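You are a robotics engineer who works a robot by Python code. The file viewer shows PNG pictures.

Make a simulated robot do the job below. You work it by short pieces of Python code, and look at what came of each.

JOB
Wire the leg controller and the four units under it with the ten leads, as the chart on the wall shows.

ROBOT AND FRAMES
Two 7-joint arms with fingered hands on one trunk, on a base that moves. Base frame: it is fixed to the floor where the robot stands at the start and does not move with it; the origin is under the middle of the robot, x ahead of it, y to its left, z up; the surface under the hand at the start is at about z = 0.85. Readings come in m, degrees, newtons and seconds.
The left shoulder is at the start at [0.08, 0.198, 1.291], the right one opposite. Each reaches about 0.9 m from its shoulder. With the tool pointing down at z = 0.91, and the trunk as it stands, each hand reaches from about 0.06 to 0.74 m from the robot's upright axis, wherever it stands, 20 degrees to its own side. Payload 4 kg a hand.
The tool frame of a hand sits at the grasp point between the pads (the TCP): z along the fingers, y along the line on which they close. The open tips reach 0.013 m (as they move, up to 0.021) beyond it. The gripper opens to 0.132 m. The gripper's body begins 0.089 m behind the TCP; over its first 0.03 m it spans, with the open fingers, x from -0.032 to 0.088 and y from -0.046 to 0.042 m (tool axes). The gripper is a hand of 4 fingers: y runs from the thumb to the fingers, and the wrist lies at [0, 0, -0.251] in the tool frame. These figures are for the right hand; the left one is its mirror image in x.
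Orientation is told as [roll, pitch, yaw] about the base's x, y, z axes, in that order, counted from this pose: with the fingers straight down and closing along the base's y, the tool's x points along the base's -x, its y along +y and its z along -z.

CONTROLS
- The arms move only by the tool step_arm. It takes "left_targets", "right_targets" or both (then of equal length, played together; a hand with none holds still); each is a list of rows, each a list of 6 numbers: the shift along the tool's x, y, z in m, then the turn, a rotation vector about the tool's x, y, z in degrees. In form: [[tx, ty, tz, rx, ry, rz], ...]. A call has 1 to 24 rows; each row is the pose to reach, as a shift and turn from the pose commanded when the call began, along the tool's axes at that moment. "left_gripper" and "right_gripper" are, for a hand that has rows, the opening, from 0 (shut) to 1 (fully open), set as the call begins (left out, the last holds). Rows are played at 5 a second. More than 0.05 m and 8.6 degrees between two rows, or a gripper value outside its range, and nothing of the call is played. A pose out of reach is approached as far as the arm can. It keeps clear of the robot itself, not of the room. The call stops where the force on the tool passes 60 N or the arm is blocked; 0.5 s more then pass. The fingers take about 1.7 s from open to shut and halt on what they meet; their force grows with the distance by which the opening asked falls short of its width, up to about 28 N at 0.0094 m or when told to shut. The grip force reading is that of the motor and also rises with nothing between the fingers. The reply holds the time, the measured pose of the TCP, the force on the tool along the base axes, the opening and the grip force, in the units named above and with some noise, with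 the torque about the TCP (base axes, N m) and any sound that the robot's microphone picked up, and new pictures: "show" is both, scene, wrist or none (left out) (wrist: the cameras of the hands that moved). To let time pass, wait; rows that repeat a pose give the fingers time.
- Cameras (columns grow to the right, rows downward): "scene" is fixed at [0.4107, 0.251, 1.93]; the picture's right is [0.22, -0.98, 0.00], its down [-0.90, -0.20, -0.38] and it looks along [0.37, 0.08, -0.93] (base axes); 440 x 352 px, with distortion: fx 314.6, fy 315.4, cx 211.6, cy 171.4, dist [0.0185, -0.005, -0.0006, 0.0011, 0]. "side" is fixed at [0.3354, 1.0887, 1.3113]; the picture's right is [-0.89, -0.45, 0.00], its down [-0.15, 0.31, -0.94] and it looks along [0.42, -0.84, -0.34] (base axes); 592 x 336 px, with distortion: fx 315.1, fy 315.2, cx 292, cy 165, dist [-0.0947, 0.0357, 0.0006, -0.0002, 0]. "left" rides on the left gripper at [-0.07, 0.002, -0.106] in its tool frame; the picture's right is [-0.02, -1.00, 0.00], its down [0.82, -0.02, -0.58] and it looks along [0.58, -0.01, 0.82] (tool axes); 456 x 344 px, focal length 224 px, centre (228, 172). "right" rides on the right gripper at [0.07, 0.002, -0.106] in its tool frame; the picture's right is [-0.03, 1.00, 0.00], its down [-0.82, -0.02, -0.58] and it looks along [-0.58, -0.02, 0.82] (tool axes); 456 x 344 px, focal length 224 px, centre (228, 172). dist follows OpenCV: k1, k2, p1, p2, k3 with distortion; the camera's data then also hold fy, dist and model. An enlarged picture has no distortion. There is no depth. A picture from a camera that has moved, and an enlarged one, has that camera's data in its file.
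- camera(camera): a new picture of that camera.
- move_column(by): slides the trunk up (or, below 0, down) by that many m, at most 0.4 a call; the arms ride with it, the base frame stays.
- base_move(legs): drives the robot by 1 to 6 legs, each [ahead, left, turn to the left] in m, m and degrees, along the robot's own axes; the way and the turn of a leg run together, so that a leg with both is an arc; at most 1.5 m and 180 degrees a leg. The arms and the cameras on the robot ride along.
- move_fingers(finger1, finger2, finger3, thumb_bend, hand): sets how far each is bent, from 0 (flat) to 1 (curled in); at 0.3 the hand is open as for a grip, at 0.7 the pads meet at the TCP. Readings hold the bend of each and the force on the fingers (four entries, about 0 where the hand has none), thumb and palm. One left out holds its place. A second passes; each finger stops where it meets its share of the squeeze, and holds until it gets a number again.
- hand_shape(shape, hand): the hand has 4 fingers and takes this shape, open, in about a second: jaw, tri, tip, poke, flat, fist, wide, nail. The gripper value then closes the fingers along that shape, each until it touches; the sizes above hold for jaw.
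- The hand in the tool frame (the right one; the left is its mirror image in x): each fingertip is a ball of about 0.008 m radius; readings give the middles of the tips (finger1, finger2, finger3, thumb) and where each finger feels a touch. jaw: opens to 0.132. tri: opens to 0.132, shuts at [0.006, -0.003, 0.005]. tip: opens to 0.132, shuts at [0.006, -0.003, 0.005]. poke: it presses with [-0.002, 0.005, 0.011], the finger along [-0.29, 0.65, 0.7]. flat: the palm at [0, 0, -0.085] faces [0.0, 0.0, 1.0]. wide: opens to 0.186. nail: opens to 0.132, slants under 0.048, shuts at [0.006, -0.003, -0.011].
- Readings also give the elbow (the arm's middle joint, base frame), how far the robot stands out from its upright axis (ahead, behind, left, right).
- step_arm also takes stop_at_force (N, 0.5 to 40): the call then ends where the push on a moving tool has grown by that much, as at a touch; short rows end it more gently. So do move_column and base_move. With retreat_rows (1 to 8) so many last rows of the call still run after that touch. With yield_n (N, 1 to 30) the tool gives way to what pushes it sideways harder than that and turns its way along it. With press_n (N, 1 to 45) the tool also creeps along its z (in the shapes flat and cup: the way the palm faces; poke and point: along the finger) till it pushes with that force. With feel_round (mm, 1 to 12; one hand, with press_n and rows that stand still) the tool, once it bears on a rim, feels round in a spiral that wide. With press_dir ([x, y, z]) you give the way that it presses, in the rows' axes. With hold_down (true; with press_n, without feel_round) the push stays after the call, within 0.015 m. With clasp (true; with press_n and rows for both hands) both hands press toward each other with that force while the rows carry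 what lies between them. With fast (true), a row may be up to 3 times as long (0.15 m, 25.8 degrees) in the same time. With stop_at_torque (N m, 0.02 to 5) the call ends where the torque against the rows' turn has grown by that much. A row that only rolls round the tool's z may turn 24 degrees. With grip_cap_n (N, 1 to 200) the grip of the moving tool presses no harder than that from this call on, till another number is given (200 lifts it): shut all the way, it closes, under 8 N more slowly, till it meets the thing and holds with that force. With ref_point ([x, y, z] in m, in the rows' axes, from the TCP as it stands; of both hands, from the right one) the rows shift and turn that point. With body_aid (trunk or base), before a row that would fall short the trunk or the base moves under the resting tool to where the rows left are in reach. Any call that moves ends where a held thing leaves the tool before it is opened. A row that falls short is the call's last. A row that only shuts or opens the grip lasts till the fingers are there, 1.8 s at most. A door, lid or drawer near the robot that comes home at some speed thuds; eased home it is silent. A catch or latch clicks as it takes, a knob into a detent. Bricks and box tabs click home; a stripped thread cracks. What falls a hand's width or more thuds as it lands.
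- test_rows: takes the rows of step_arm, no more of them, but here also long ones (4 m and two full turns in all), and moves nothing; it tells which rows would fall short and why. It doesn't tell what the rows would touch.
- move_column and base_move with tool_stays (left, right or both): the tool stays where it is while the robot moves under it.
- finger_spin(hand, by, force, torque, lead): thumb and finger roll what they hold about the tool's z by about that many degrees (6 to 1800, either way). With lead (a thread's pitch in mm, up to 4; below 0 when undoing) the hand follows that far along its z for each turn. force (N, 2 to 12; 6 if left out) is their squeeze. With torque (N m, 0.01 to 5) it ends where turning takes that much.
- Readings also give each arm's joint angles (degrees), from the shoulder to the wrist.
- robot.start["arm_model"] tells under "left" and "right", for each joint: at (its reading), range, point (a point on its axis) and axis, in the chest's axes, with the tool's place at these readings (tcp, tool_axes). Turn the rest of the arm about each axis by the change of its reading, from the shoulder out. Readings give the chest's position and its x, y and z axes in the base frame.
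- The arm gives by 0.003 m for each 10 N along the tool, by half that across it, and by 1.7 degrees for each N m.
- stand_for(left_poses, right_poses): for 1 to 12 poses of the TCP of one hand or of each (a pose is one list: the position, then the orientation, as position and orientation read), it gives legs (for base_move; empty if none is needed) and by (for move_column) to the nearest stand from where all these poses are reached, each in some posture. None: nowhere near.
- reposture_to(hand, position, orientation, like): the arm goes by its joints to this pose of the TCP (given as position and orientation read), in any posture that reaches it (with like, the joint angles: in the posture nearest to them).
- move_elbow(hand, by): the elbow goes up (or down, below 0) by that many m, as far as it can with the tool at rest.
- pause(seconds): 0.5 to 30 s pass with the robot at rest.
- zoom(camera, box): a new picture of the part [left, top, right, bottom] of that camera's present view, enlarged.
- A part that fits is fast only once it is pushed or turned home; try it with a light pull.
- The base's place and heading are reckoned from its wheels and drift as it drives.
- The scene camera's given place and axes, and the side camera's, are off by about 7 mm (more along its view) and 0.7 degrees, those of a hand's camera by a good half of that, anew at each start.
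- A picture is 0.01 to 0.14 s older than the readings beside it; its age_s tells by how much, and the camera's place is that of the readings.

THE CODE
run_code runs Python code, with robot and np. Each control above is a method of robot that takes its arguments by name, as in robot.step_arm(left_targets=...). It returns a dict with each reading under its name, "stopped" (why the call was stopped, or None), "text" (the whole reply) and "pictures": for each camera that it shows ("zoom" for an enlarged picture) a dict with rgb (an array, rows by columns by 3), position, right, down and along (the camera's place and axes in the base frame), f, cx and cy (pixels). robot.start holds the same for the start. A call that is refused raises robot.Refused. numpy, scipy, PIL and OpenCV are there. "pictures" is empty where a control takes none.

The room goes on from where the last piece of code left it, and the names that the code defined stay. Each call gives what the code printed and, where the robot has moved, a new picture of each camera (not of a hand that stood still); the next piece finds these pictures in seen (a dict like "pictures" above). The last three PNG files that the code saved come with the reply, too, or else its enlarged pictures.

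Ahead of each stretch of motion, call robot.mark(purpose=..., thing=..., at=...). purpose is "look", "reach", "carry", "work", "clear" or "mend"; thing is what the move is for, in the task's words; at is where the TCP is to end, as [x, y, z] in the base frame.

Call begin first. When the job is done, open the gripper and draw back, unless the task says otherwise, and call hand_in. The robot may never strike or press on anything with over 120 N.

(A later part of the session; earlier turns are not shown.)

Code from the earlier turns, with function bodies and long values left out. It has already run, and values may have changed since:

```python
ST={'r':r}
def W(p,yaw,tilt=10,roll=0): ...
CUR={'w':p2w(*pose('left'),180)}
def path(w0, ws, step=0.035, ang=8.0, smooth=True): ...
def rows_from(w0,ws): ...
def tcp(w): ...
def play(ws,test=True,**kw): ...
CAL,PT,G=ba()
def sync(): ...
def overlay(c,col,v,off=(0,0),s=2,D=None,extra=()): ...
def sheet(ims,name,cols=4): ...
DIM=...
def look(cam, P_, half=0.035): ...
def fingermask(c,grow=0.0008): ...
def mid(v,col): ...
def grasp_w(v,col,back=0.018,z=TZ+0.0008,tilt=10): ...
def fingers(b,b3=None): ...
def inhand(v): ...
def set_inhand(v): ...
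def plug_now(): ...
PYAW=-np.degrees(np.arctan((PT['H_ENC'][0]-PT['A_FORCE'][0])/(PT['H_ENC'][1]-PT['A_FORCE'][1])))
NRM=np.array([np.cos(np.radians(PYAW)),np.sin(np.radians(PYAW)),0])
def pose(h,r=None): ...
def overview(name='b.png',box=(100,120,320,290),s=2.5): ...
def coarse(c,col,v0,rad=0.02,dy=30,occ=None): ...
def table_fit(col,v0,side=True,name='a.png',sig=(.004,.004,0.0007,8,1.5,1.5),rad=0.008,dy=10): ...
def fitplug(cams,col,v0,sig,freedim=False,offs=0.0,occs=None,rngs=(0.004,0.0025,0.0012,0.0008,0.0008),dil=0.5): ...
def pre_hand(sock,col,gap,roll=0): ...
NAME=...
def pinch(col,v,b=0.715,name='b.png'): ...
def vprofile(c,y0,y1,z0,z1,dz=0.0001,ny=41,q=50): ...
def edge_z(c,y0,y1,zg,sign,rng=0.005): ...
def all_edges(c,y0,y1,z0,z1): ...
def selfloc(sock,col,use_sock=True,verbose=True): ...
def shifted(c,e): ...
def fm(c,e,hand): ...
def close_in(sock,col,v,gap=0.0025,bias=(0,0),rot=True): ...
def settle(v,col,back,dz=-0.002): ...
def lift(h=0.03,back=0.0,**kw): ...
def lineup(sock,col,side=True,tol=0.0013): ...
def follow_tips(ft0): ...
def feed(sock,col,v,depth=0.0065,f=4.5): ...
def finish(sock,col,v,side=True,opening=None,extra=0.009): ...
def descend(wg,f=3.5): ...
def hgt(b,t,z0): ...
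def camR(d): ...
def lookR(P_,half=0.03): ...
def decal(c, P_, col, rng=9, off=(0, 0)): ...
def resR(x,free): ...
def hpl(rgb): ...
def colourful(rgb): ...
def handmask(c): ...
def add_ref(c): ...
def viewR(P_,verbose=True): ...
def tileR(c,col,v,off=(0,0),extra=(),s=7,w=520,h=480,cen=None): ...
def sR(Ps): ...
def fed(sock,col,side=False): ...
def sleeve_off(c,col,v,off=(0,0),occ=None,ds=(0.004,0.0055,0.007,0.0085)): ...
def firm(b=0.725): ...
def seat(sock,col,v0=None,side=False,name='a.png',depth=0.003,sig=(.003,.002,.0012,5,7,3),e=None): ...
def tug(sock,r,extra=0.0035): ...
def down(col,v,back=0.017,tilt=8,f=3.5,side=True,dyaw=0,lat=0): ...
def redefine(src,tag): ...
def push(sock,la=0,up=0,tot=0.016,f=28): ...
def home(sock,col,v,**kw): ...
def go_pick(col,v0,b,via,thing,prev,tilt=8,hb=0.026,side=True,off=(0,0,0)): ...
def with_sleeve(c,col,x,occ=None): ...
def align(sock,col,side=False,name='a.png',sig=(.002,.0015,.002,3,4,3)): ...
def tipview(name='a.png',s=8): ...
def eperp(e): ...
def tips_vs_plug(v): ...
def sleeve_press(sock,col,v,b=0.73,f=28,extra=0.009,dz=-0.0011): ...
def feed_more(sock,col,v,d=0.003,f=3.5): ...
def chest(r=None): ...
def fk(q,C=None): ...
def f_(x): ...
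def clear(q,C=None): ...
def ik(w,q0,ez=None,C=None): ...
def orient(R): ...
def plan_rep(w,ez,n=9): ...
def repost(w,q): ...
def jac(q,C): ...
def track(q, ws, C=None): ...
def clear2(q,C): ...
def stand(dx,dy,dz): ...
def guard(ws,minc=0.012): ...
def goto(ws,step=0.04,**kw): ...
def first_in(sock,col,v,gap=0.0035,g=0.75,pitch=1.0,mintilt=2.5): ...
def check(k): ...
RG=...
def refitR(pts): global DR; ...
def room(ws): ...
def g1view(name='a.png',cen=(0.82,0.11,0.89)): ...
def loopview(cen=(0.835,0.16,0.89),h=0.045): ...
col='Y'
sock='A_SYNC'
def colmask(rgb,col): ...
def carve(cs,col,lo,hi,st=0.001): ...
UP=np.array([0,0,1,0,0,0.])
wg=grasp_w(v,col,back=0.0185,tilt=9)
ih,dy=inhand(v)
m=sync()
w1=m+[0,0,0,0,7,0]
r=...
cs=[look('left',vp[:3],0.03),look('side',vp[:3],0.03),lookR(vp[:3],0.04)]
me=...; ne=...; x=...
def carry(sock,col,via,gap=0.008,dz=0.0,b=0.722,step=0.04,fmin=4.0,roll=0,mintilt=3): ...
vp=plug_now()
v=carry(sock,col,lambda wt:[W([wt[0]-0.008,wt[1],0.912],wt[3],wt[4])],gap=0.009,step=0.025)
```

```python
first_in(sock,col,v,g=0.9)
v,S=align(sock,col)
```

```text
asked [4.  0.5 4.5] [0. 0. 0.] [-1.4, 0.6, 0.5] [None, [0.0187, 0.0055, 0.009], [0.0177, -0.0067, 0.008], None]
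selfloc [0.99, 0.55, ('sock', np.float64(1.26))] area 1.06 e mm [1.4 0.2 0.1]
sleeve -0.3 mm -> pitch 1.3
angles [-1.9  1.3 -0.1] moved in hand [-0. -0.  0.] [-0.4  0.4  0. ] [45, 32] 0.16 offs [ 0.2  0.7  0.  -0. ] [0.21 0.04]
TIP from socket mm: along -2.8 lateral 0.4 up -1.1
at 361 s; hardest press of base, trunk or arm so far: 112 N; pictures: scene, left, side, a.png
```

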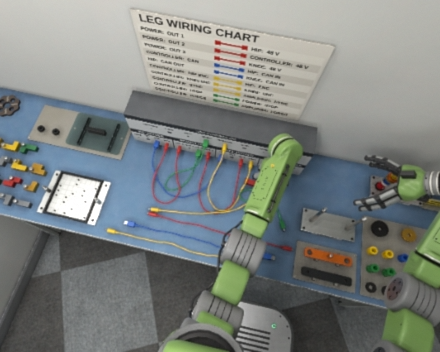

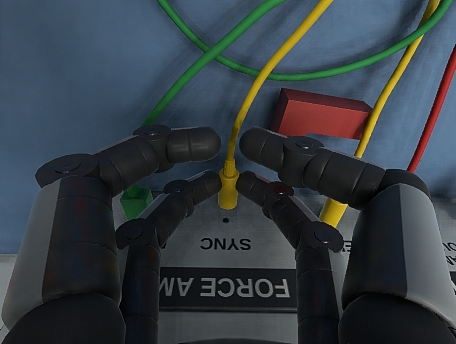

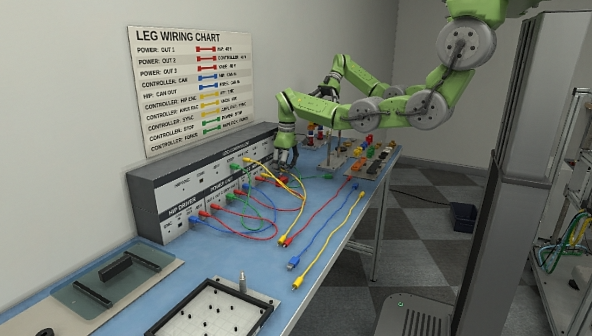

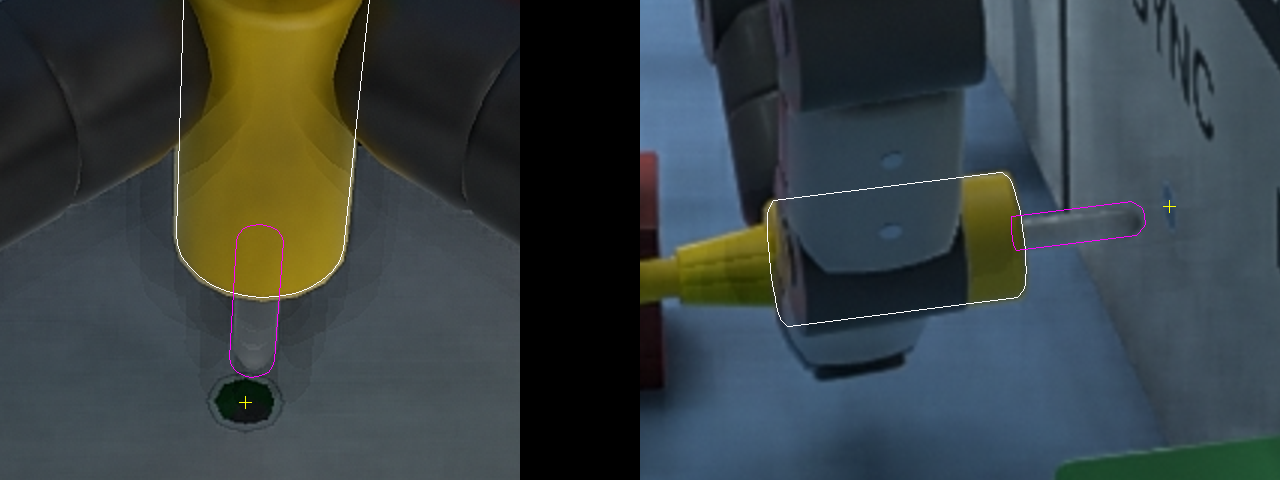

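```python
feed(sock,col,v,0.0075,4)
v=fed(sock,col)
```

```text
STOPPED stopped in row 4 (left hand): the force on the tool changed by as much as was asked; the commanded pose now lies on the row's line, as far along as the tool got
feed [-1.6, -0.3, -0.1] [5.9, 6.0] moved [ 8.1  0.1 -0.8] asked [10.3 -0.6  1.1]
sleeve 2.1 mm -> pitch 3.7
FRONT from socket mm: along -8.5 lateral 0.9 up -1.0 [-2.2  3.7 -0.1] [56, 29] 0.32 e [ 1.1 -0.  -0.8] offs [ 0.7  1.6  0.  -0.1]
at 362 s; hardest press of base, trunk or arm so far: 112 N; pictures: scene, left, side, a.png
```

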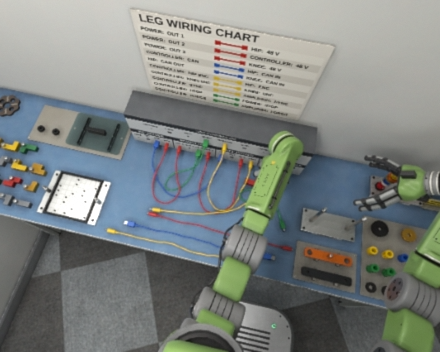

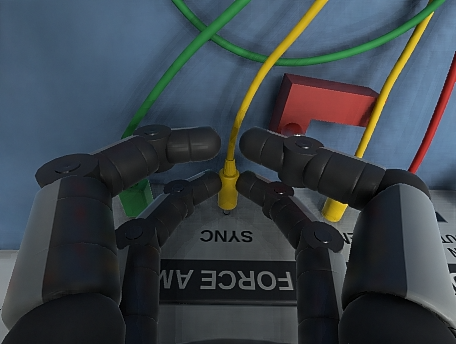

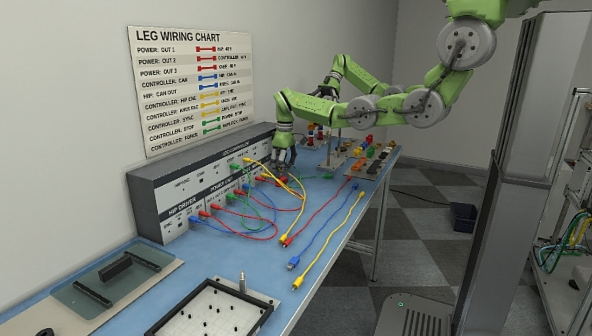

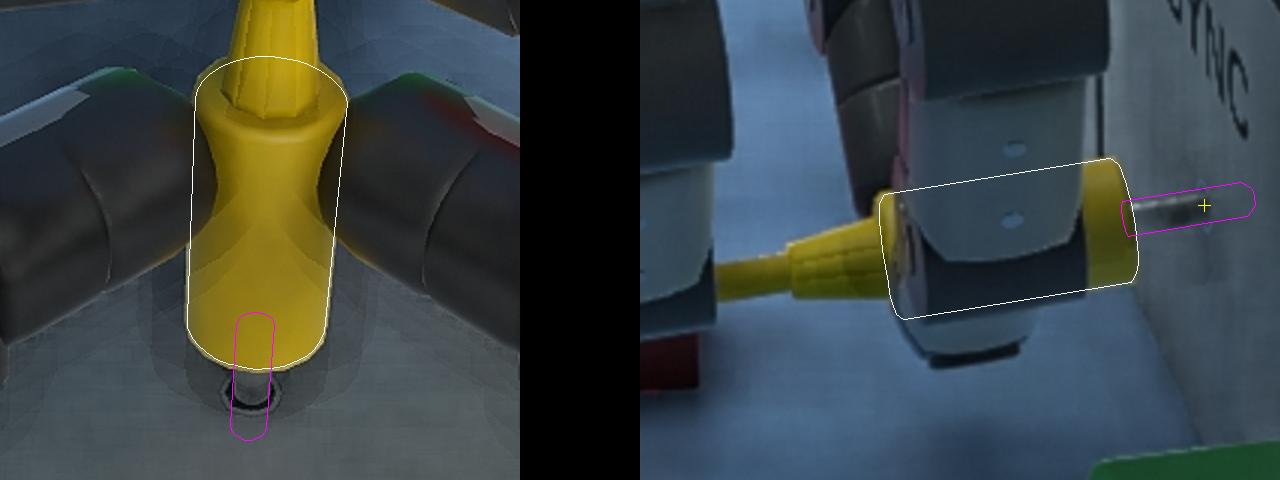

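```python
v=feed_more(sock,col,v,d=0.0025,f=3.5)
```

```text
more [-3.0, 0.8, -0.6] [5.6, 6.5] [None, [0.0177, 0.0056, 0.0079], [0.0178, -0.0073, 0.0078], None] [ 1.4 -2.2  1.5]
sleeve 2.3 mm -> pitch -0.6
FRONT from socket mm: along -6.8 lateral -0.1 up 0.1 [ 0.5 -0.6 -0.1] [56, 28] 0.23 e [ 0.8 -0.  -1.8] offs [-0.1  0.7  0.  -0. ]
at 363 s; hardest press of base, trunk or arm so far: 112 N; pictures: scene, side, a.png
```

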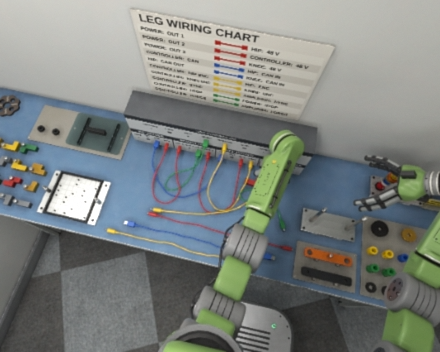

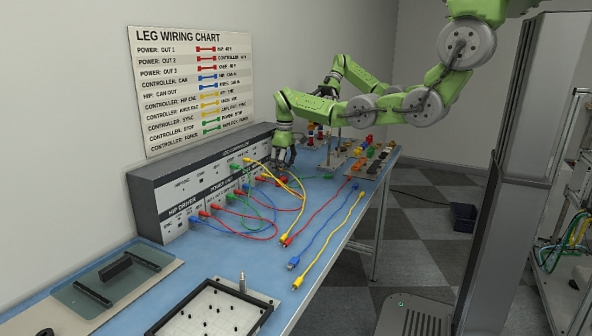

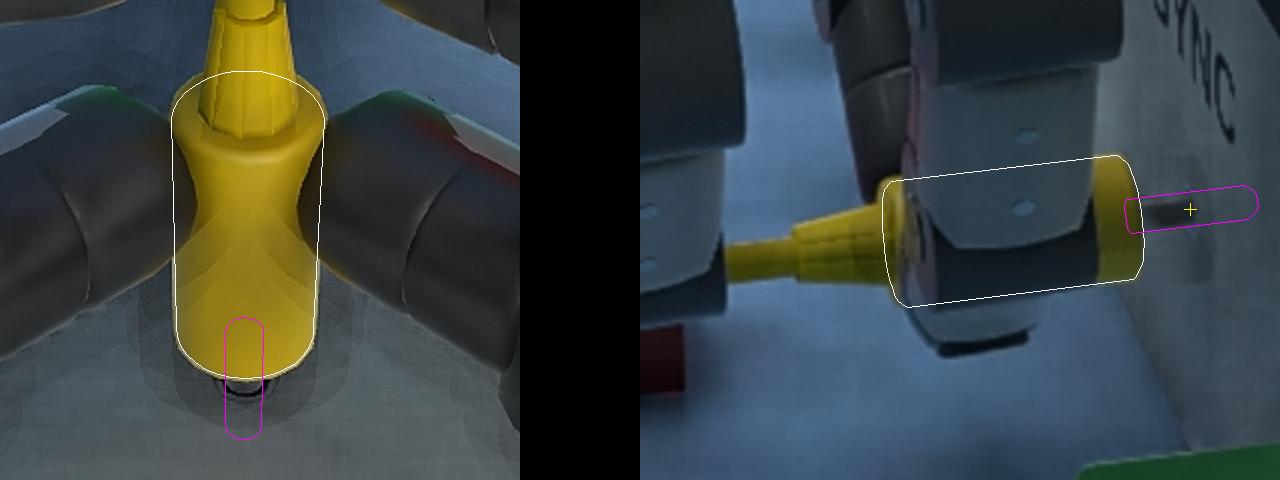

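```python
ok,r,v=home(sock,col,v);print(ok)
```

```text
sleeve 0.8 mm -> pitch 5.1
FRONT from socket mm: along -7.0 lateral 0.9 up 0.4 [-3.   5.1 -0.1] [98, 6] 0.3 e [ 1.6 -0.  -0.3] offs [ 0.2 -0.6 -0.   0. ]
at sleeve, err [-1.2 -1.4  0.7]
sleeve [0.0, 7.6, 7.3, 0.0, 0.0, 0.0] [-0.4, 0.2, -0.4] [[0.018, 0.0088, 0.0034], [0.0179, -0.0081, 0.0034]] [None, [0.0185, 0.0025, 0.0054], [0.0184, -0.0031, 0.0049], None]
t 367.1 stopped: None
   contact_force [-15.5, -1.1, -0.2]
   finger forces [0.0, 10.7, 8.0, 0.0, 0.0, 0.1]
   fingertips [[-0.0182, 0.0126, -0.0106], [0.018, 0.0088, 0.0034], [0.0179, -0.0085, 0.0037], [-0.0181, -0.012, -0.0109]]
  >> heard: snap
  >> hardest press of base, trunk or arm so far: 112 N
  >> stops so far: 1
moved [ 8.5 -2.5  1.7] asked [17.  -1.8  4.2]
no sleeve seen
FRONT from socket mm: along 0.1 lateral -0.6 up 0.7 [-1.3 -0.2 -0. ] [66, 60] 0.1 e [ 0.7 -0.  -1.5] offs [-0.5 -0.8 -0.   0. ]
pull [3.2, -1.1, -2.5] [6.8, 6.3] []
no sleeve seen
FRONT from socket mm: along 0.7 lateral 1.7 up -0.4 [-1.5 -1.6  0. ] [66, 72] 0.13 e [ 1.5 -0.   0.6] offs [ 1.1  2.3  0.  -0.1]
True
at 368 s; hardest press of base, trunk or arm so far: 112 N; pictures: scene, left, side, b.png, a.png
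```

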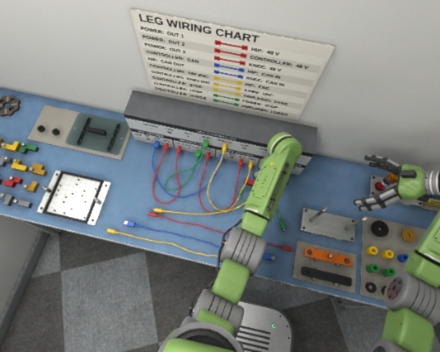

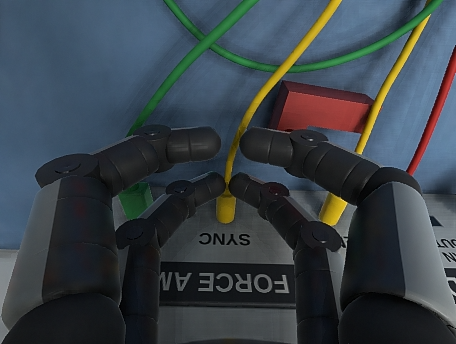

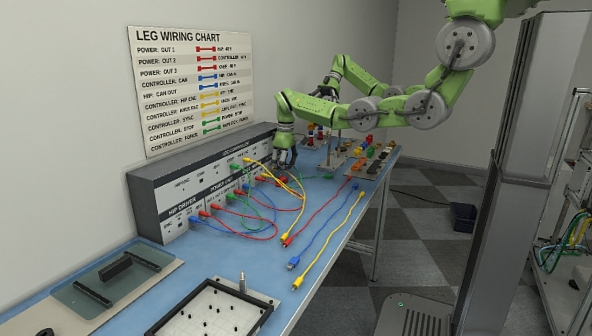

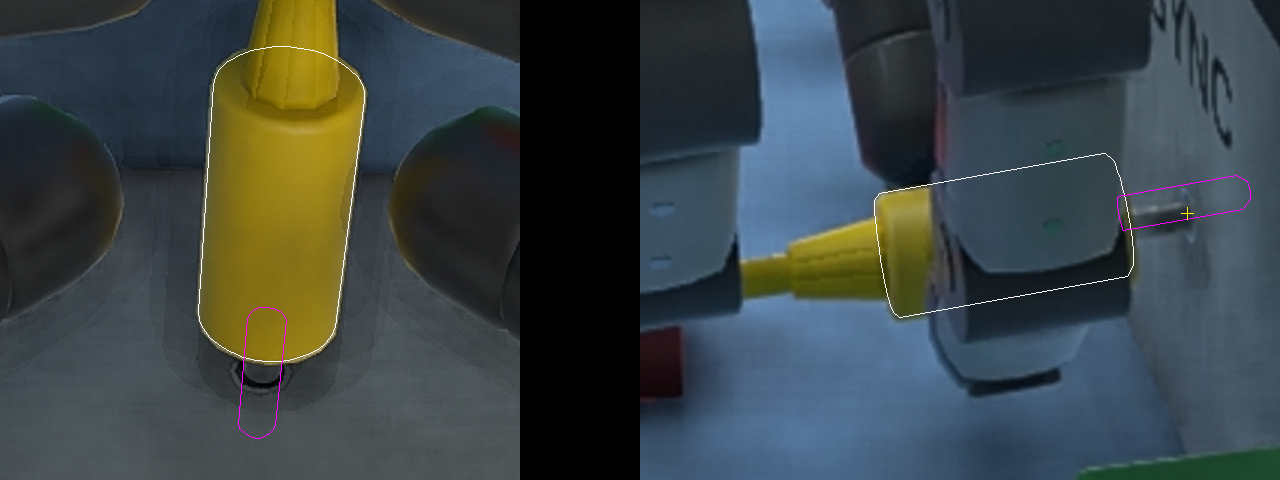

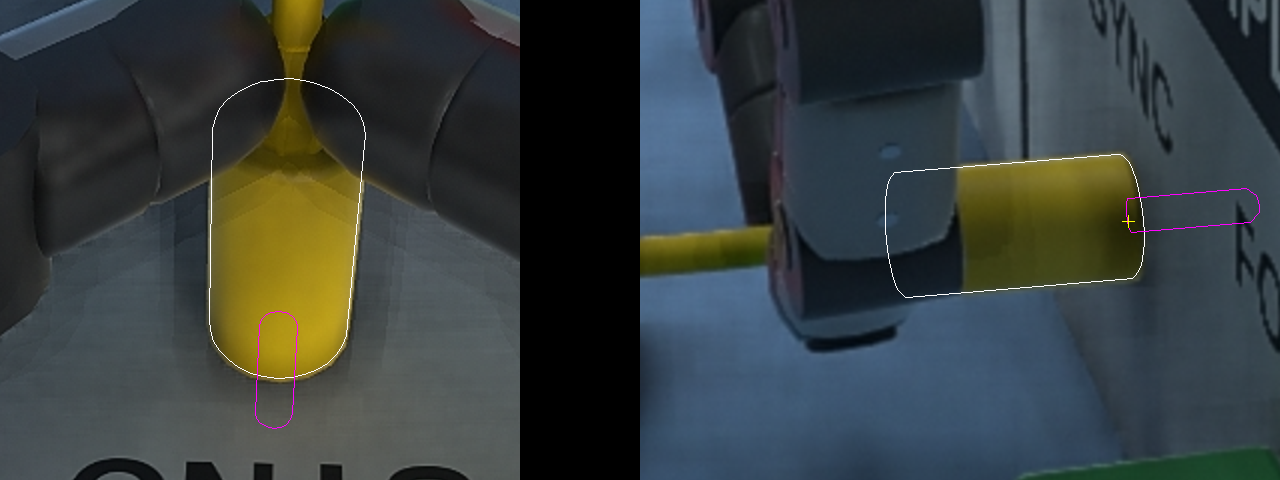

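```python
v0=np.r_[0.684,0.04,0.859,-160,0,90]
cs=[look('scene',mid(v0,'G'),0.04),look('side',mid(v0,'G'),0.04)]
v0,q=coarse(cs[0],'G',v0,0.012,20)
x,ne,me=fitplug(cs,'G',v0,(.005,.005,0.001,10,1.5,3),False,[0.7,0.7],rngs=(0.004,0.0025,0.0015,0.0012));print(x[:6],ne,me,q);vG=x[:6].copy()
sheet([overlay(c,'G',x[:6],x[9+2*i:11+2*i],1) for i,c in enumerate(cs)],'a.png')
c,s=overview('b.png',(100,130,320,306),2.5)
hd=vG[3];wg=grasp_w(vG,'G',back=0.015,tilt=7);wh=wg+UP*0.03;m=sync()
P_=path(m,[m+[-0.008,0,0.04,0,0,0],W([0.77,0.09,0.945],-70,6),W([0.705,0.055,0.915],hd+10,7),wh,wg],step=0.04,ang=8.3);room(P_);guard(P_);print(len(P_),RG)
print(robot.test_rows(left_targets=rows_from(m,P_[::2]+[wg]))['text'])
```

```text
[   0.6898    0.0367    0.859  -155.8073   -0.3901   87.3813] [96, 101] 0.1499174440111328 0.4162492037204654
room mm {'rod': 36, 'panel': 18, 'right': 115}
column room min 90 mm at row 11/20, end q [ -21.    9.   32.   64.   62. -144. -166.] max err 0.0
20 [[-107.  107.]
 [ -66.  124.]
 [ -26.   95.]
 [   2.  147.]
 [-164.  164.]
 [-164.  164.]
 [-172.  172.]]
every row is in reach
left fingertips at the last pose, as now bent (base frame): [[0.73, 0.068, 0.87], [0.697, 0.05, 0.859], [0.704, 0.035, 0.859], [0.74, 0.046, 0.87]]
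at 368 s; hardest press of base, trunk or arm so far: 112 N; pictures: scene, side, a.png, b.png
```

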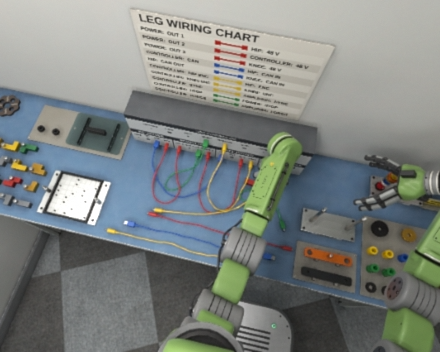

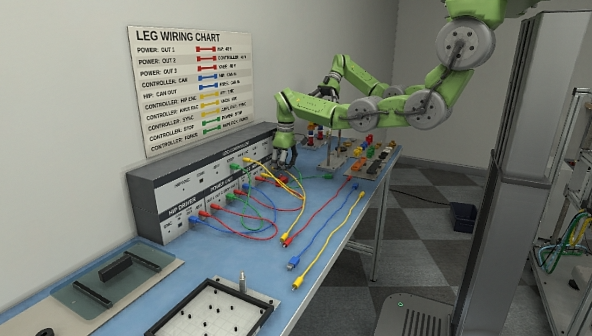

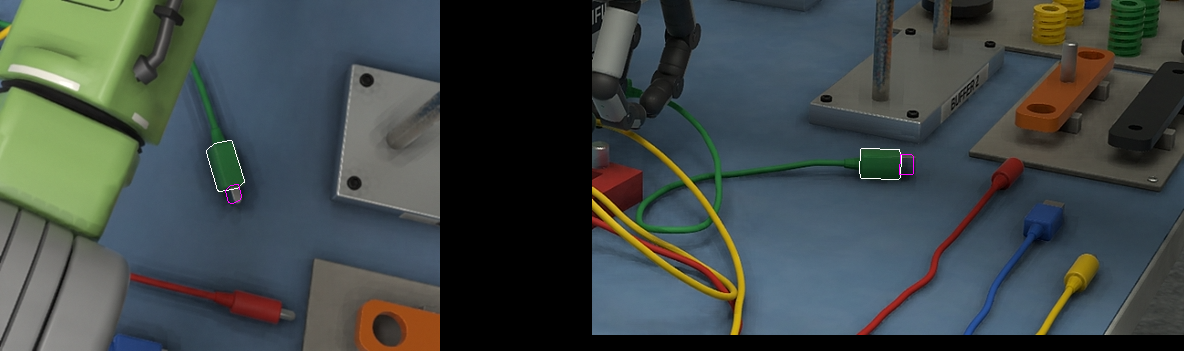

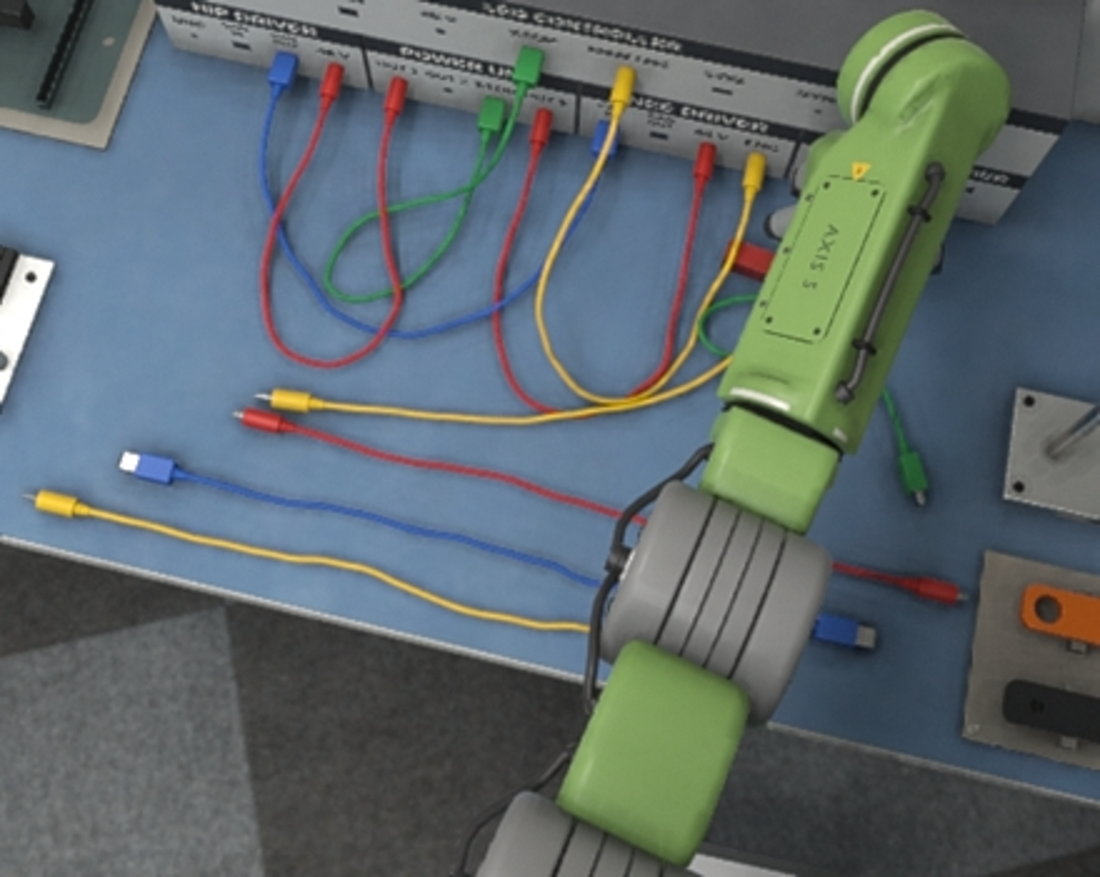

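```python
m=sync();robot.mark(purpose='clear',thing='yellow lead plug in AMPLIFIER SYNC',at=tcp(m+[-0.008,0,0.04,0,0,0]))
r=fingers(0.585,0.655);print(r['left_fingertips'],r['left_contact_force']);m=sync()
col='G';wg=grasp_w(vG,'G',back=0.017,tilt=7);wh=wg+UP*0.024;wh[3]=-153
robot.mark(purpose='reach',thing='free plug of the green lead',at=tcp(wg))
r=goto([m+[-0.008,0,0.04,0,0,0],W([0.77,0.09,0.945],-70,6),W([0.712,0.052,0.912],-145,7),wh]);print(r['left_contact_force'],CUR['m'],r['left_joint angles'],r['left_fingertips'])
v=table_fit('G',vG,rad=0,sig=(.003,.003,0.0007,5,1.5,3))
```

```text
[[-0.0182, 0.0126, -0.0106], [0.018, 0.0273, 0.0052], [0.0178, -0.0171, 0.0052], [-0.0181, -0.012, -0.0109]] [0.7, 0.7, 0.7]
column room min 92 mm at row 11/19, end q [ -21.    7.   40.   62.   67. -149. -160.] max err 0.0
[-0.7, -1.3, 0.0] [   0.7059    0.041     0.882  -152.6945    6.8154   -0.0566] [-21.4, 5.6, 43.1, 58.9, 64.3, -146.4, -161.0] [[-0.0182, 0.0126, -0.0106], [0.018, 0.0273, 0.0052], [0.0182, -0.0166, 0.0056], [-0.0181, -0.012, -0.0109]]
plug [   0.6912    0.0362    0.8583 -156.9042   -0.1112   88.9542] edges [84, 82] res 0.12 offs [ 2.6 -0.3]
at 373 s; hardest press of base, trunk or arm so far: 112 N; pictures: scene, left, side, a.png
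```

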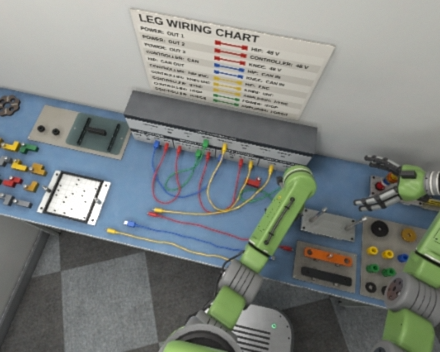

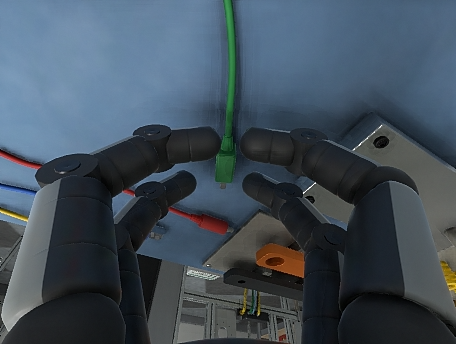

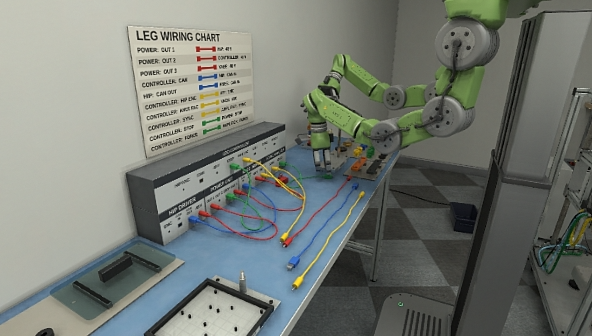

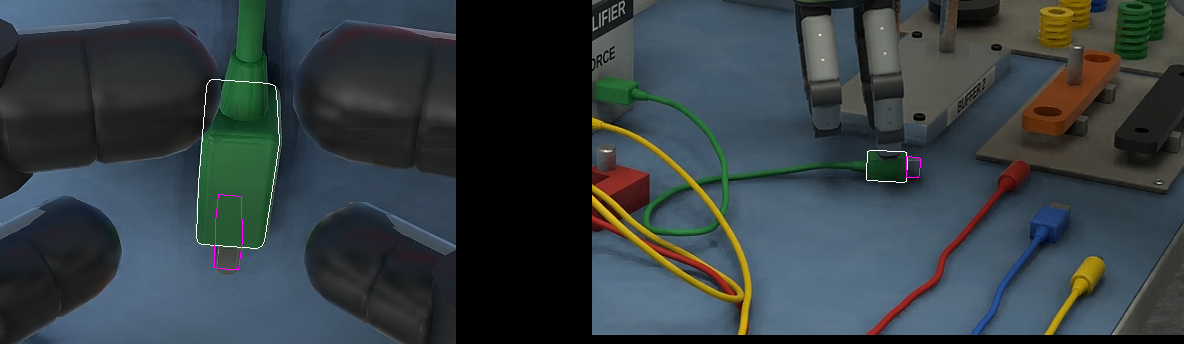

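```python
a=np.radians(v[3]);u=np.array([np.cos(a),np.sin(a),0]);n=np.array([-np.sin(a),np.cos(a),0]);vS=v.copy();zb=0.8507
def tipw(vv,y,z,back=0.0165,yl=0.0166,hd=None):
    a=np.radians(vv[3]);u=np.array([np.cos(a),np.sin(a),0]);n=np.array([-np.sin(a),np.cos(a),0])
    p=vv[:3]-u*back+n*(y*1e-3-yl);p[2]=zb+z*1e-3+0.0005;return W(p,max(vv[3],-158) if hd is None else hd,7)
m=sync();robot.mark(purpose='mend',thing='tip the green plug flat',at=tcp(tipw(vS,-7,20.6)))
P_=[tipw(vS,17.5,22),tipw(vS,17,13),tipw(vS,14.5,12.5),tipw(vS,10.5,15.5),tipw(vS,5,19.3),tipw(vS,-2,21.2),tipw(vS,-7,20.6)]
r=play(P_,test=False,stop_at_force=5);print(r['left_contact_force'],r['left_finger forces'],r.get('left_touch'),r['left_fingertips'],CUR['m'],P_[-1])
v0=vS.copy();v0[:3]-=n*0.0143;v0[2]=0.8567;v0[4:]=0
v=table_fit('G',v0,rad=0.006,dy=12,sig=(.004,.004,0.001,8,3,6))
```

```text
[-0.4, 1.0, 1.6] [0.0, 0.1, 2.1, 0.0, 0.0, 0.0] [None, None, [0.014, -0.0131, 0.0145], None] [[-0.0182, 0.0126, -0.0106], [0.018, 0.0273, 0.0052], [0.0174, -0.0149, 0.0049], [-0.0181, -0.012, -0.0109]] [   0.6965    0.0659    0.8739 -156.9609    7.0625    0.173 ] [   0.6971    0.0643    0.8718 -156.9042    7.        0.    ]
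plug [   0.6832    0.0495    0.8572 -156.5163    0.5316    1.3637] edges [53, 55] res 0.16 offs [-0.7  0. ]
at 376 s; hardest press of base, trunk or arm so far: 112 N; pictures: scene, left, side, a.png
```

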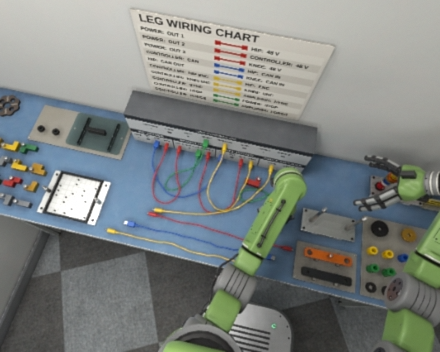

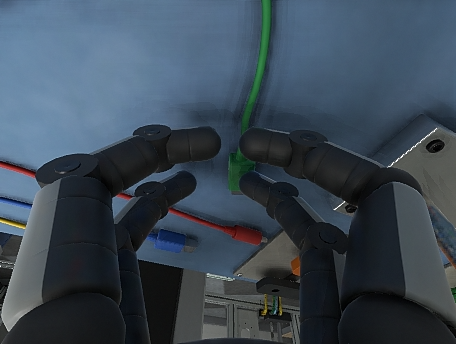

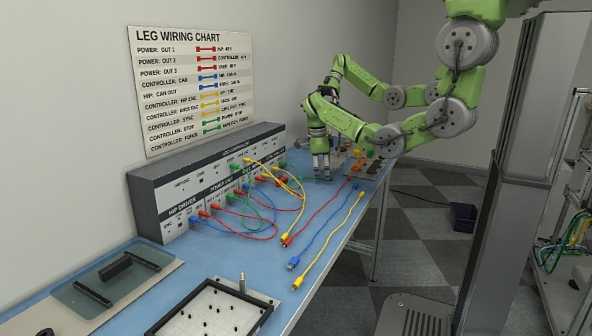

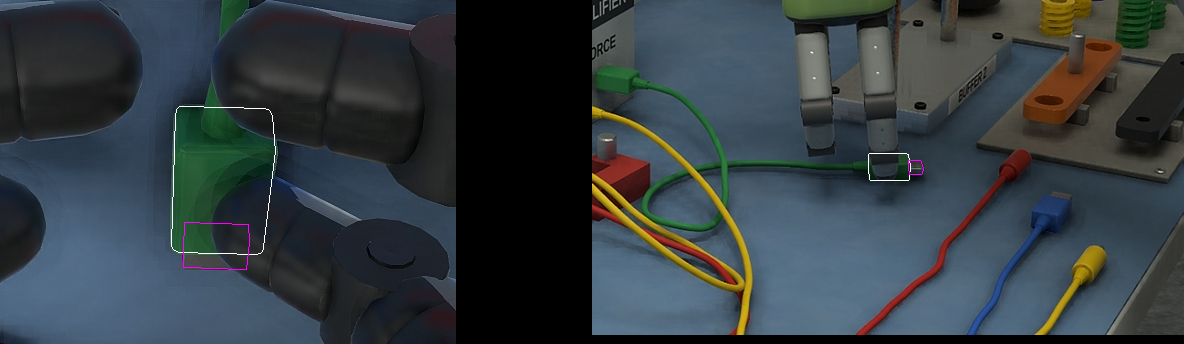

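```python
vF=v.copy();X,R=pose('left');tp=X+R@np.array(ST['r']['left_fingertips'][2]);a=np.radians(vF[3]);u=np.array([np.cos(a),np.sin(a),0]);n=np.array([-np.sin(a),np.cos(a),0]);print((tp-vF[:3])@u,(tp-vF[:3])@n,tp[2]-zb)
m=sync();P_=[tipw(vF,y,z,back=0.017) for y,z in((11,22.5),(15,19.5),(17.2,14.5),(17.4,10),(17.4,8))]
robot.mark(purpose='reach',thing='free plug of the green lead',at=tcp(P_[-1]))
r=play(P_,test=False,stop_at_force=4);print(r['left_contact_force'],r['left_finger forces'],r.get('left_touch'),r['left_fingertips'],CUR['m'],P_[-1])
v=table_fit('G',vF,rad=0,sig=(.003,.003,0.001,6,3,12));print(inhand(v))
```

```text
-0.01922605321522239 0.0052027528819990265 0.023243553484756818
STOPPED stopped in row 5 (left hand): the force on the tool changed by as much as was asked; the commanded pose now lies on the row's line, as far along as the tool got
[0.4, -0.3, 1.9] [0.0, 1.3, 0.0, 0.1, 0.1, 0.1] [None, [0.0138, 0.0274, 0.015], None, None] [[-0.0182, 0.0126, -0.0106], [0.0182, 0.028, 0.0056], [0.0177, -0.0191, 0.0051], [-0.0181, -0.012, -0.0109]] [   0.699     0.0535    0.8603 -156.8541    7.0846    0.0833] [   0.6991    0.0556    0.8592 -156.5163    7.        0.    ]
plug [   0.6817    0.0504    0.8588 -164.1668    0.2782    1.1046] edges [38, 47] res 0.4 offs [-2.5 -0.5]
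(array([ 0.0171, -0.0039, -0.0015]), np.float64(-7.312708028253866))
at 377 s; hardest press of base, trunk or arm so far: 112 N; pictures: scene, left, side, a.png
```

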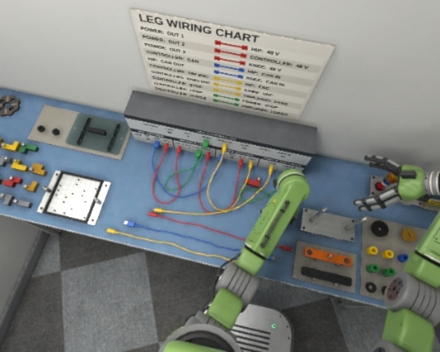

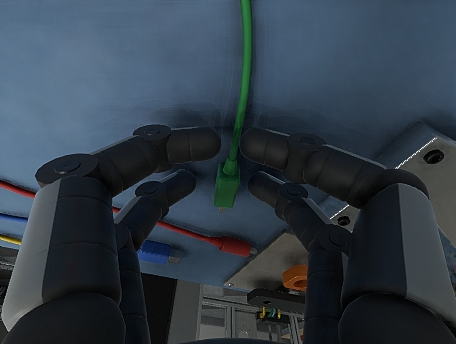

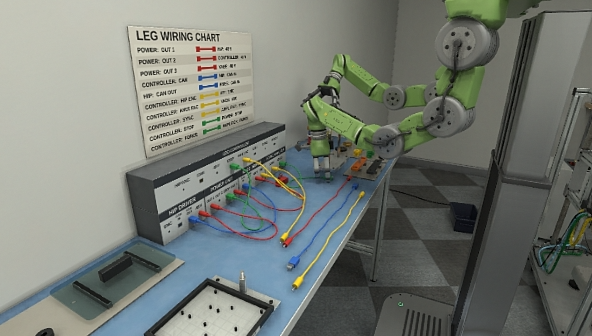

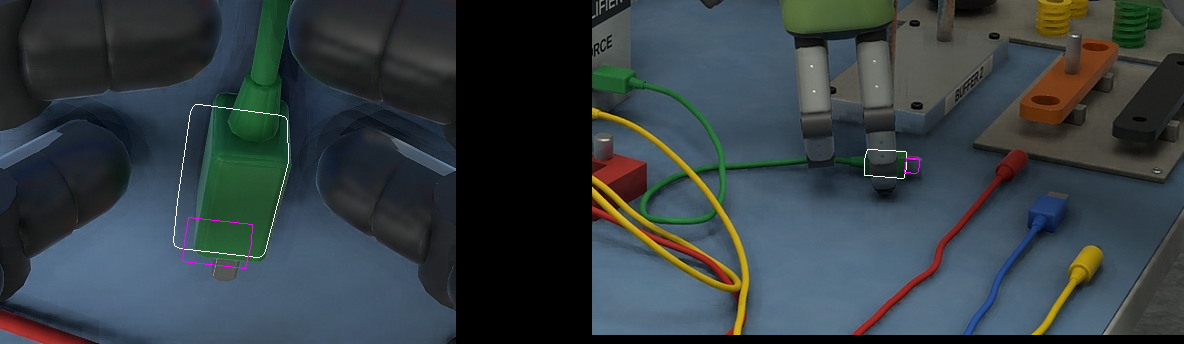

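```python
v0=v.copy();v0[2]=0.859;v0[5]=90;v0[:3]+=n*0.001
vS=table_fit('G',v0,rad=0.003,dy=6,sig=(.003,.003,0.0007,5,1.5,3));print(inhand(vS))
def tipw2(vv,y,z,back=0.0165,yr=-0.0166,hd=None): return tipw(vv,y,z,back,yr,hd)
m=sync();robot.mark(purpose='mend',thing='tip the green plug flat',at=tcp(tipw2(vS,7,21.5)))
r=play([m+UP*0.003],test=False);r=fingers(0.648,0.585);ft=r['left_fingertips'];print(ft,r['left_finger forces']);yr=-ft[1][1]
P_=[tipw2(vS,y,z,yr=yr) for y,z in((-14.5,12.5),(-10.5,15.5),(-5,19.3),(2,21.5),(7,21.8))]
r=play(P_,test=False,stop_at_force=5);print(r['left_contact_force'],r['left_finger forces'],r.get('left_touch'),r['left_fingertips'],CUR['m'],P_[-1])
a=np.radians(vS[3]);u=np.array([np.cos(a),np.sin(a),0]);n=np.array([-np.sin(a),np.cos(a),0])
v0=vS.copy();v0[:3]+=n*0.0143;v0[2]=0.8567;v0[4:]=0
v=table_fit('G',v0,rad=0.006,dy=12,sig=(.004,.004,0.001,8,3,6))
```

```text
plug [   0.6837    0.0489    0.8589 -164.4562   -0.0062   92.0038] edges [93, 48] res 0.29 offs [-0.1  0.7]
(array([ 0.0158, -0.0017, -0.0014]), np.float64(-7.602065379277917))
[[-0.0182, 0.0126, -0.0106], [0.0182, 0.0184, 0.0063], [0.0183, -0.0261, 0.0054], [-0.0181, -0.012, -0.0109]] [0.0, 0.0, 0.0, 0.0, 0.0, 0.1]
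[-0.5, -0.7, 0.5] [0.1, 0.3, 0.0, 0.1, 0.0, 0.0] [None, [0.0173, 0.0133, 0.0104], None, None] [[-0.0182, 0.0126, -0.0106], [0.0183, 0.019, 0.0065], [0.0183, -0.0261, 0.0054], [-0.0181, -0.012, -0.0109]] [   0.7049    0.0309    0.8727 -157.7791    7.1052   -0.1684] [   0.7064    0.0289    0.873  -158.        7.        0.    ]
plug [   0.6841    0.0307    0.857  -156.1569    0.0741   -1.7295] edges [34, 27] res 0.14 offs [-0.3 -1. ]
at 380 s; hardest press of base, trunk or arm so far: 112 N; pictures: scene, left, side, a.png
```

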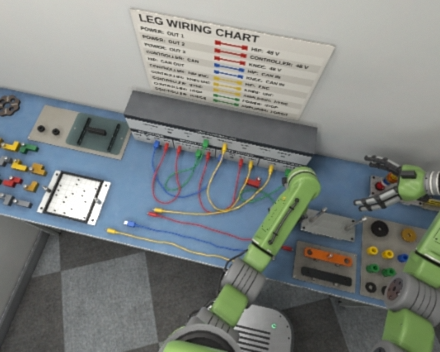

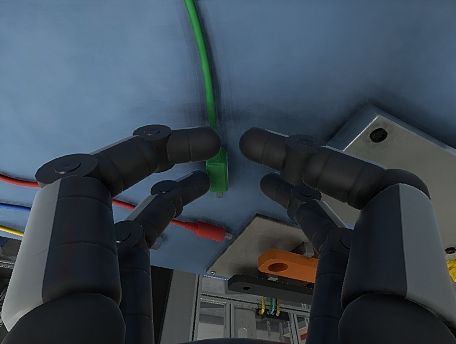

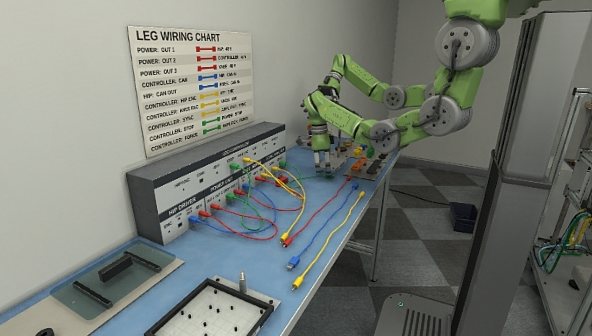

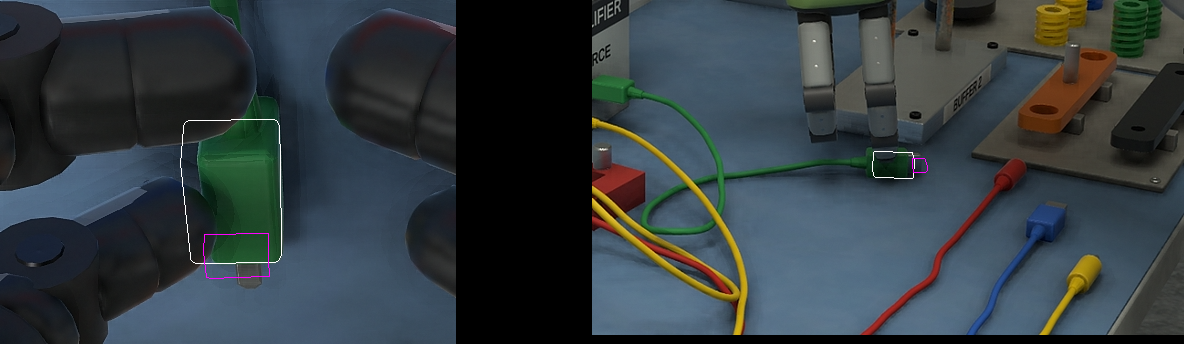

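```python
r=fingers(0.585,0.655);ft=r['left_fingertips'];print(ft)
v0=v.copy();v0[2]=0.859;v0[5]=90;v0[:3]+=n*0.002
vS=table_fit('G',v0,rad=0.004,dy=6,sig=(.003,.003,0.0007,5,1.5,3),name='b.png');print(inhand(vS));yl=-ft[2][1]
a=np.radians(vS[3]);u=np.array([np.cos(a),np.sin(a),0]);n=np.array([-np.sin(a),np.cos(a),0])
m=sync();P_=[tipw(vS,y,z,yl=yl,back=0.015) for y,z in((19,16),(14.5,12.5),(10.5,15.5),(5,19.3),(-2,21.2),(-8,21.3),(-9,22.5),(-9,25))]
robot.mark(purpose='mend',thing='tip the green plug flat',at=tcp(P_[-1]))
r=play(P_,test=False,stop_at_force=5);print(r['left_contact_force'],r['left_finger forces'],r.get('left_touch'),r['left_fingertips'],CUR['m'],P_[-1])
v0=vS.copy();v0[:3]-=n*0.0143;v0[2]=0.8567;v0[4:]=0
v=table_fit('G',v0,rad=0.006,dy=12,sig=(.004,.004,0.001,8,3,15))
```

```text
[[-0.0182, 0.0126, -0.0106], [0.0184, 0.0272, 0.0065], [0.0175, -0.0169, 0.0053], [-0.0181, -0.012, -0.0109]]
plug [   0.6893    0.0307    0.8588 -154.217    -0.1324   88.7677] edges [88, 80] res 0.2 offs [ 0.3 -0.3]
(array([ 0.0147, -0.0056, -0.0139]), np.float64(3.5703152995489233))
[0.6, -0.8, -0.2] [0.0, 0.1, 0.2, 0.0, 0.1, 0.1] None [[-0.0182, 0.0126, -0.0106], [0.0184, 0.0272, 0.0065], [0.018, -0.0164, 0.0057], [-0.0181, -0.012, -0.0109]] [   0.6925    0.0615    0.8767 -154.1514    6.7176   -0.2135] [   0.6915    0.0605    0.8762 -154.217     7.        0.    ]
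plug [   0.6843    0.0398    0.858  -154.2063   -0.5167  -21.0266] edges [37, 41] res 0.22 offs [-0.1 -3.6]
at 384 s; hardest press of base, trunk or arm so far: 112 N; pictures: scene, left, side, b.png, a.png
```

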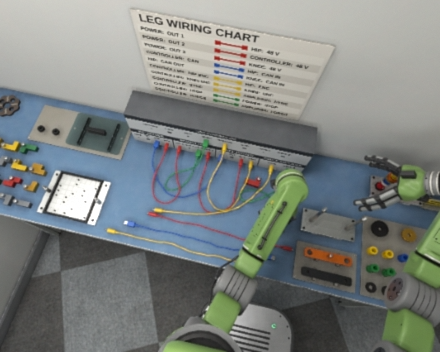

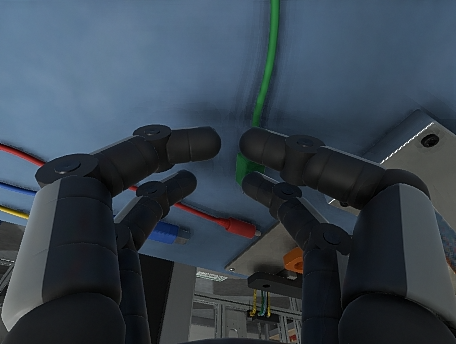

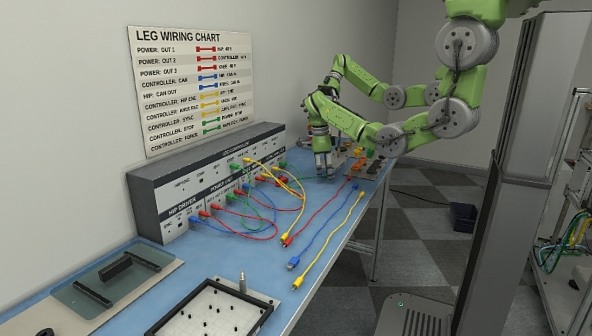

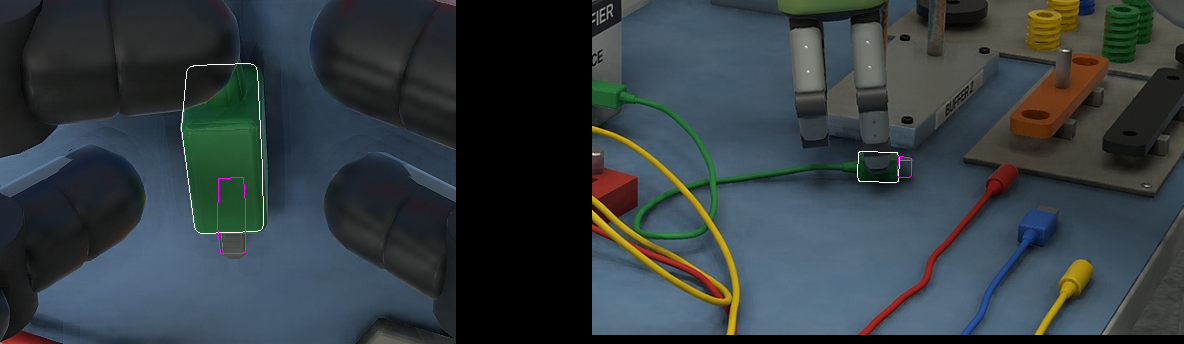

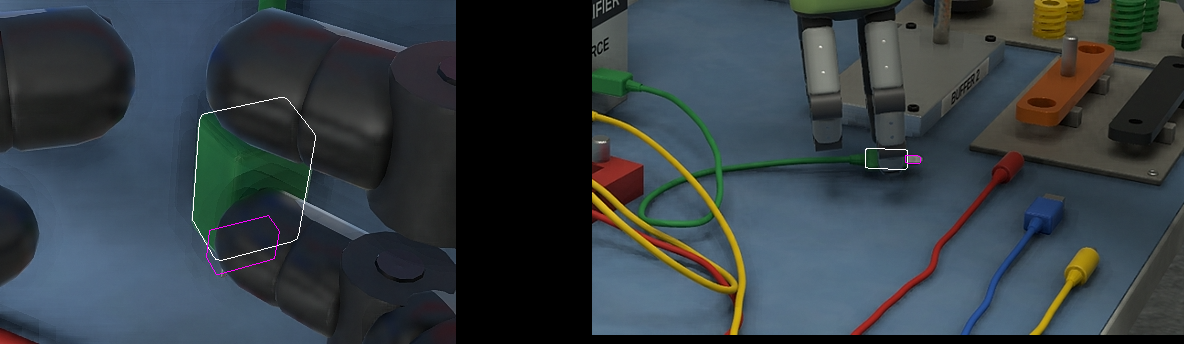

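```python
from scipy.optimize import minimize
NS=22
def rod_nodes(x,L,p0):
    ps,th=x[:NS],x[NS:];t=np.c_[np.cos(th)*np.cos(ps),np.cos(th)*np.sin(ps),np.sin(th)];return p0+np.r_[np.zeros((1,3)),np.cumsum(t*L/NS,0)],t
def rod_E(x,L,Lg,gj,p0,ps0,p1,ps1,phi,full=False):
    P,t=rod_nodes(x,L,p0);ds=L/NS;ps=np.r_[ps0,x[:NS],ps1];th=np.r_[0,x[NS:],0]
    T=np.c_[np.cos(th)*np.cos(ps),np.cos(th)*np.sin(ps),np.sin(th)];ang=2*np.arcsin(np.clip(np.linalg.norm(np.diff(T,axis=0),axis=1)/2,0,1));l=np.r_[ds/2,[ds]*(NS-1),ds/2]
    H=np.sum(np.diff(ps)*np.sin((th[1:]+th[:-1])/2));tw=H+phi
    E=0.5*np.sum(ang**2/l)+0.5*gj*tw**2/L+np.sum(P[:,2]-0.853)*ds/Lg**3+3e5*np.sum(np.minimum(P[:,2]-0.853,0)**2)+3e5*np.sum((P[-1]-p1)**2)
    return (E,H,tw,P) if full else E
def rod_solve(x0,L,Lg,gj,vv,phi):
    a=np.radians(vv[3]);p1=np.r_[vv[:2]-0.037*np.array([np.cos(a),np.sin(a)]),0.858];p0=PT['A_FORCE']-NRM*0.037
    args=(L,Lg,gj,p0,np.pi,p1,a,np.radians(phi));s=minimize(rod_E,x0,args=args,method='BFGS',options=dict(maxiter=500,gtol=1e-3));return s.x,rod_E(s.x,*args,full=True)
from scipy.interpolate import CubicSpline
K=np.array([[0.865,0.051,0.881],[0.84,0.058,0.885],[0.80,0.10,0.889],[0.765,0.155,0.882],[0.772,0.188,0.866],[0.80,0.175,0.856],[0.808,0.13,0.853],[0.785,0.088,0.853],[0.724,0.052,0.858]])
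sK=np.r_[0,np.cumsum(np.linalg.norm(np.diff(K,axis=0),axis=1))];Q=CubicSpline(sK,K)(np.linspace(0,sK[-1],NS+1));D=np.diff(Q,axis=0);print('length',np.linalg.norm(D,axis=1).sum())
x0=np.r_[np.unwrap(np.arctan2(D[:,1],D[:,0])),np.arcsin(D[:,2]/np.linalg.norm(D,axis=1))];print(np.degrees(x0[:NS]).round(0))
import time;t0=time.time()
for Lg in(0.05,0.07,0.1):
    for phi in(-90,0):
        x,(E,H,tw,P)=rod_solve(x0,0.375,Lg,0.9,np.r_[0.69,0.037,0,-156],phi);k=np.argmax(P[:,2]);j=np.argmax(P[:,1])
        print(Lg,phi,'E %.1f H %.0f tw %.0f'%(E,np.degrees(H),np.degrees(tw)),'top',P[k].round(3),'far',P[j].round(3),round(time.time()-t0,1))
```

```text
length 0.39134945347299005
[ 169.  150.  136.  130.  129.  131.  128.  117.  102.   84.   38.  -21.  -47.  -73.  -93. -107. -118. -129. -138. -146. -154. -161.]
0.05 -90 E 89.4 H 6 tw -84 top [0.865 0.052 0.881] far [0.755 0.156 0.853] 1.3
0.05 0 E 86.8 H 4 tw 4 top [0.865 0.052 0.881] far [0.743 0.152 0.853] 2.7
0.07 -90 E 79.1 H 9 tw -81 top [0.865 0.052 0.881] far [0.757 0.156 0.853] 4.2
0.07 0 E 76.6 H 6 tw 6 top [0.865 0.052 0.881] far [0.744 0.153 0.853] 5.3
0.1 -90 E 68.5 H 126 tw 36 top [0.773 0.119 0.931] far [0.778 0.171 0.899] 7.0
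0.1 0 E 71.4 H 14 tw 14 top [0.865 0.052 0.881] far [0.746 0.154 0.853] 8.4
at 384 s; hardest press of base, trunk or arm so far: 112 N; pictures: none, as the robot has not moved
```

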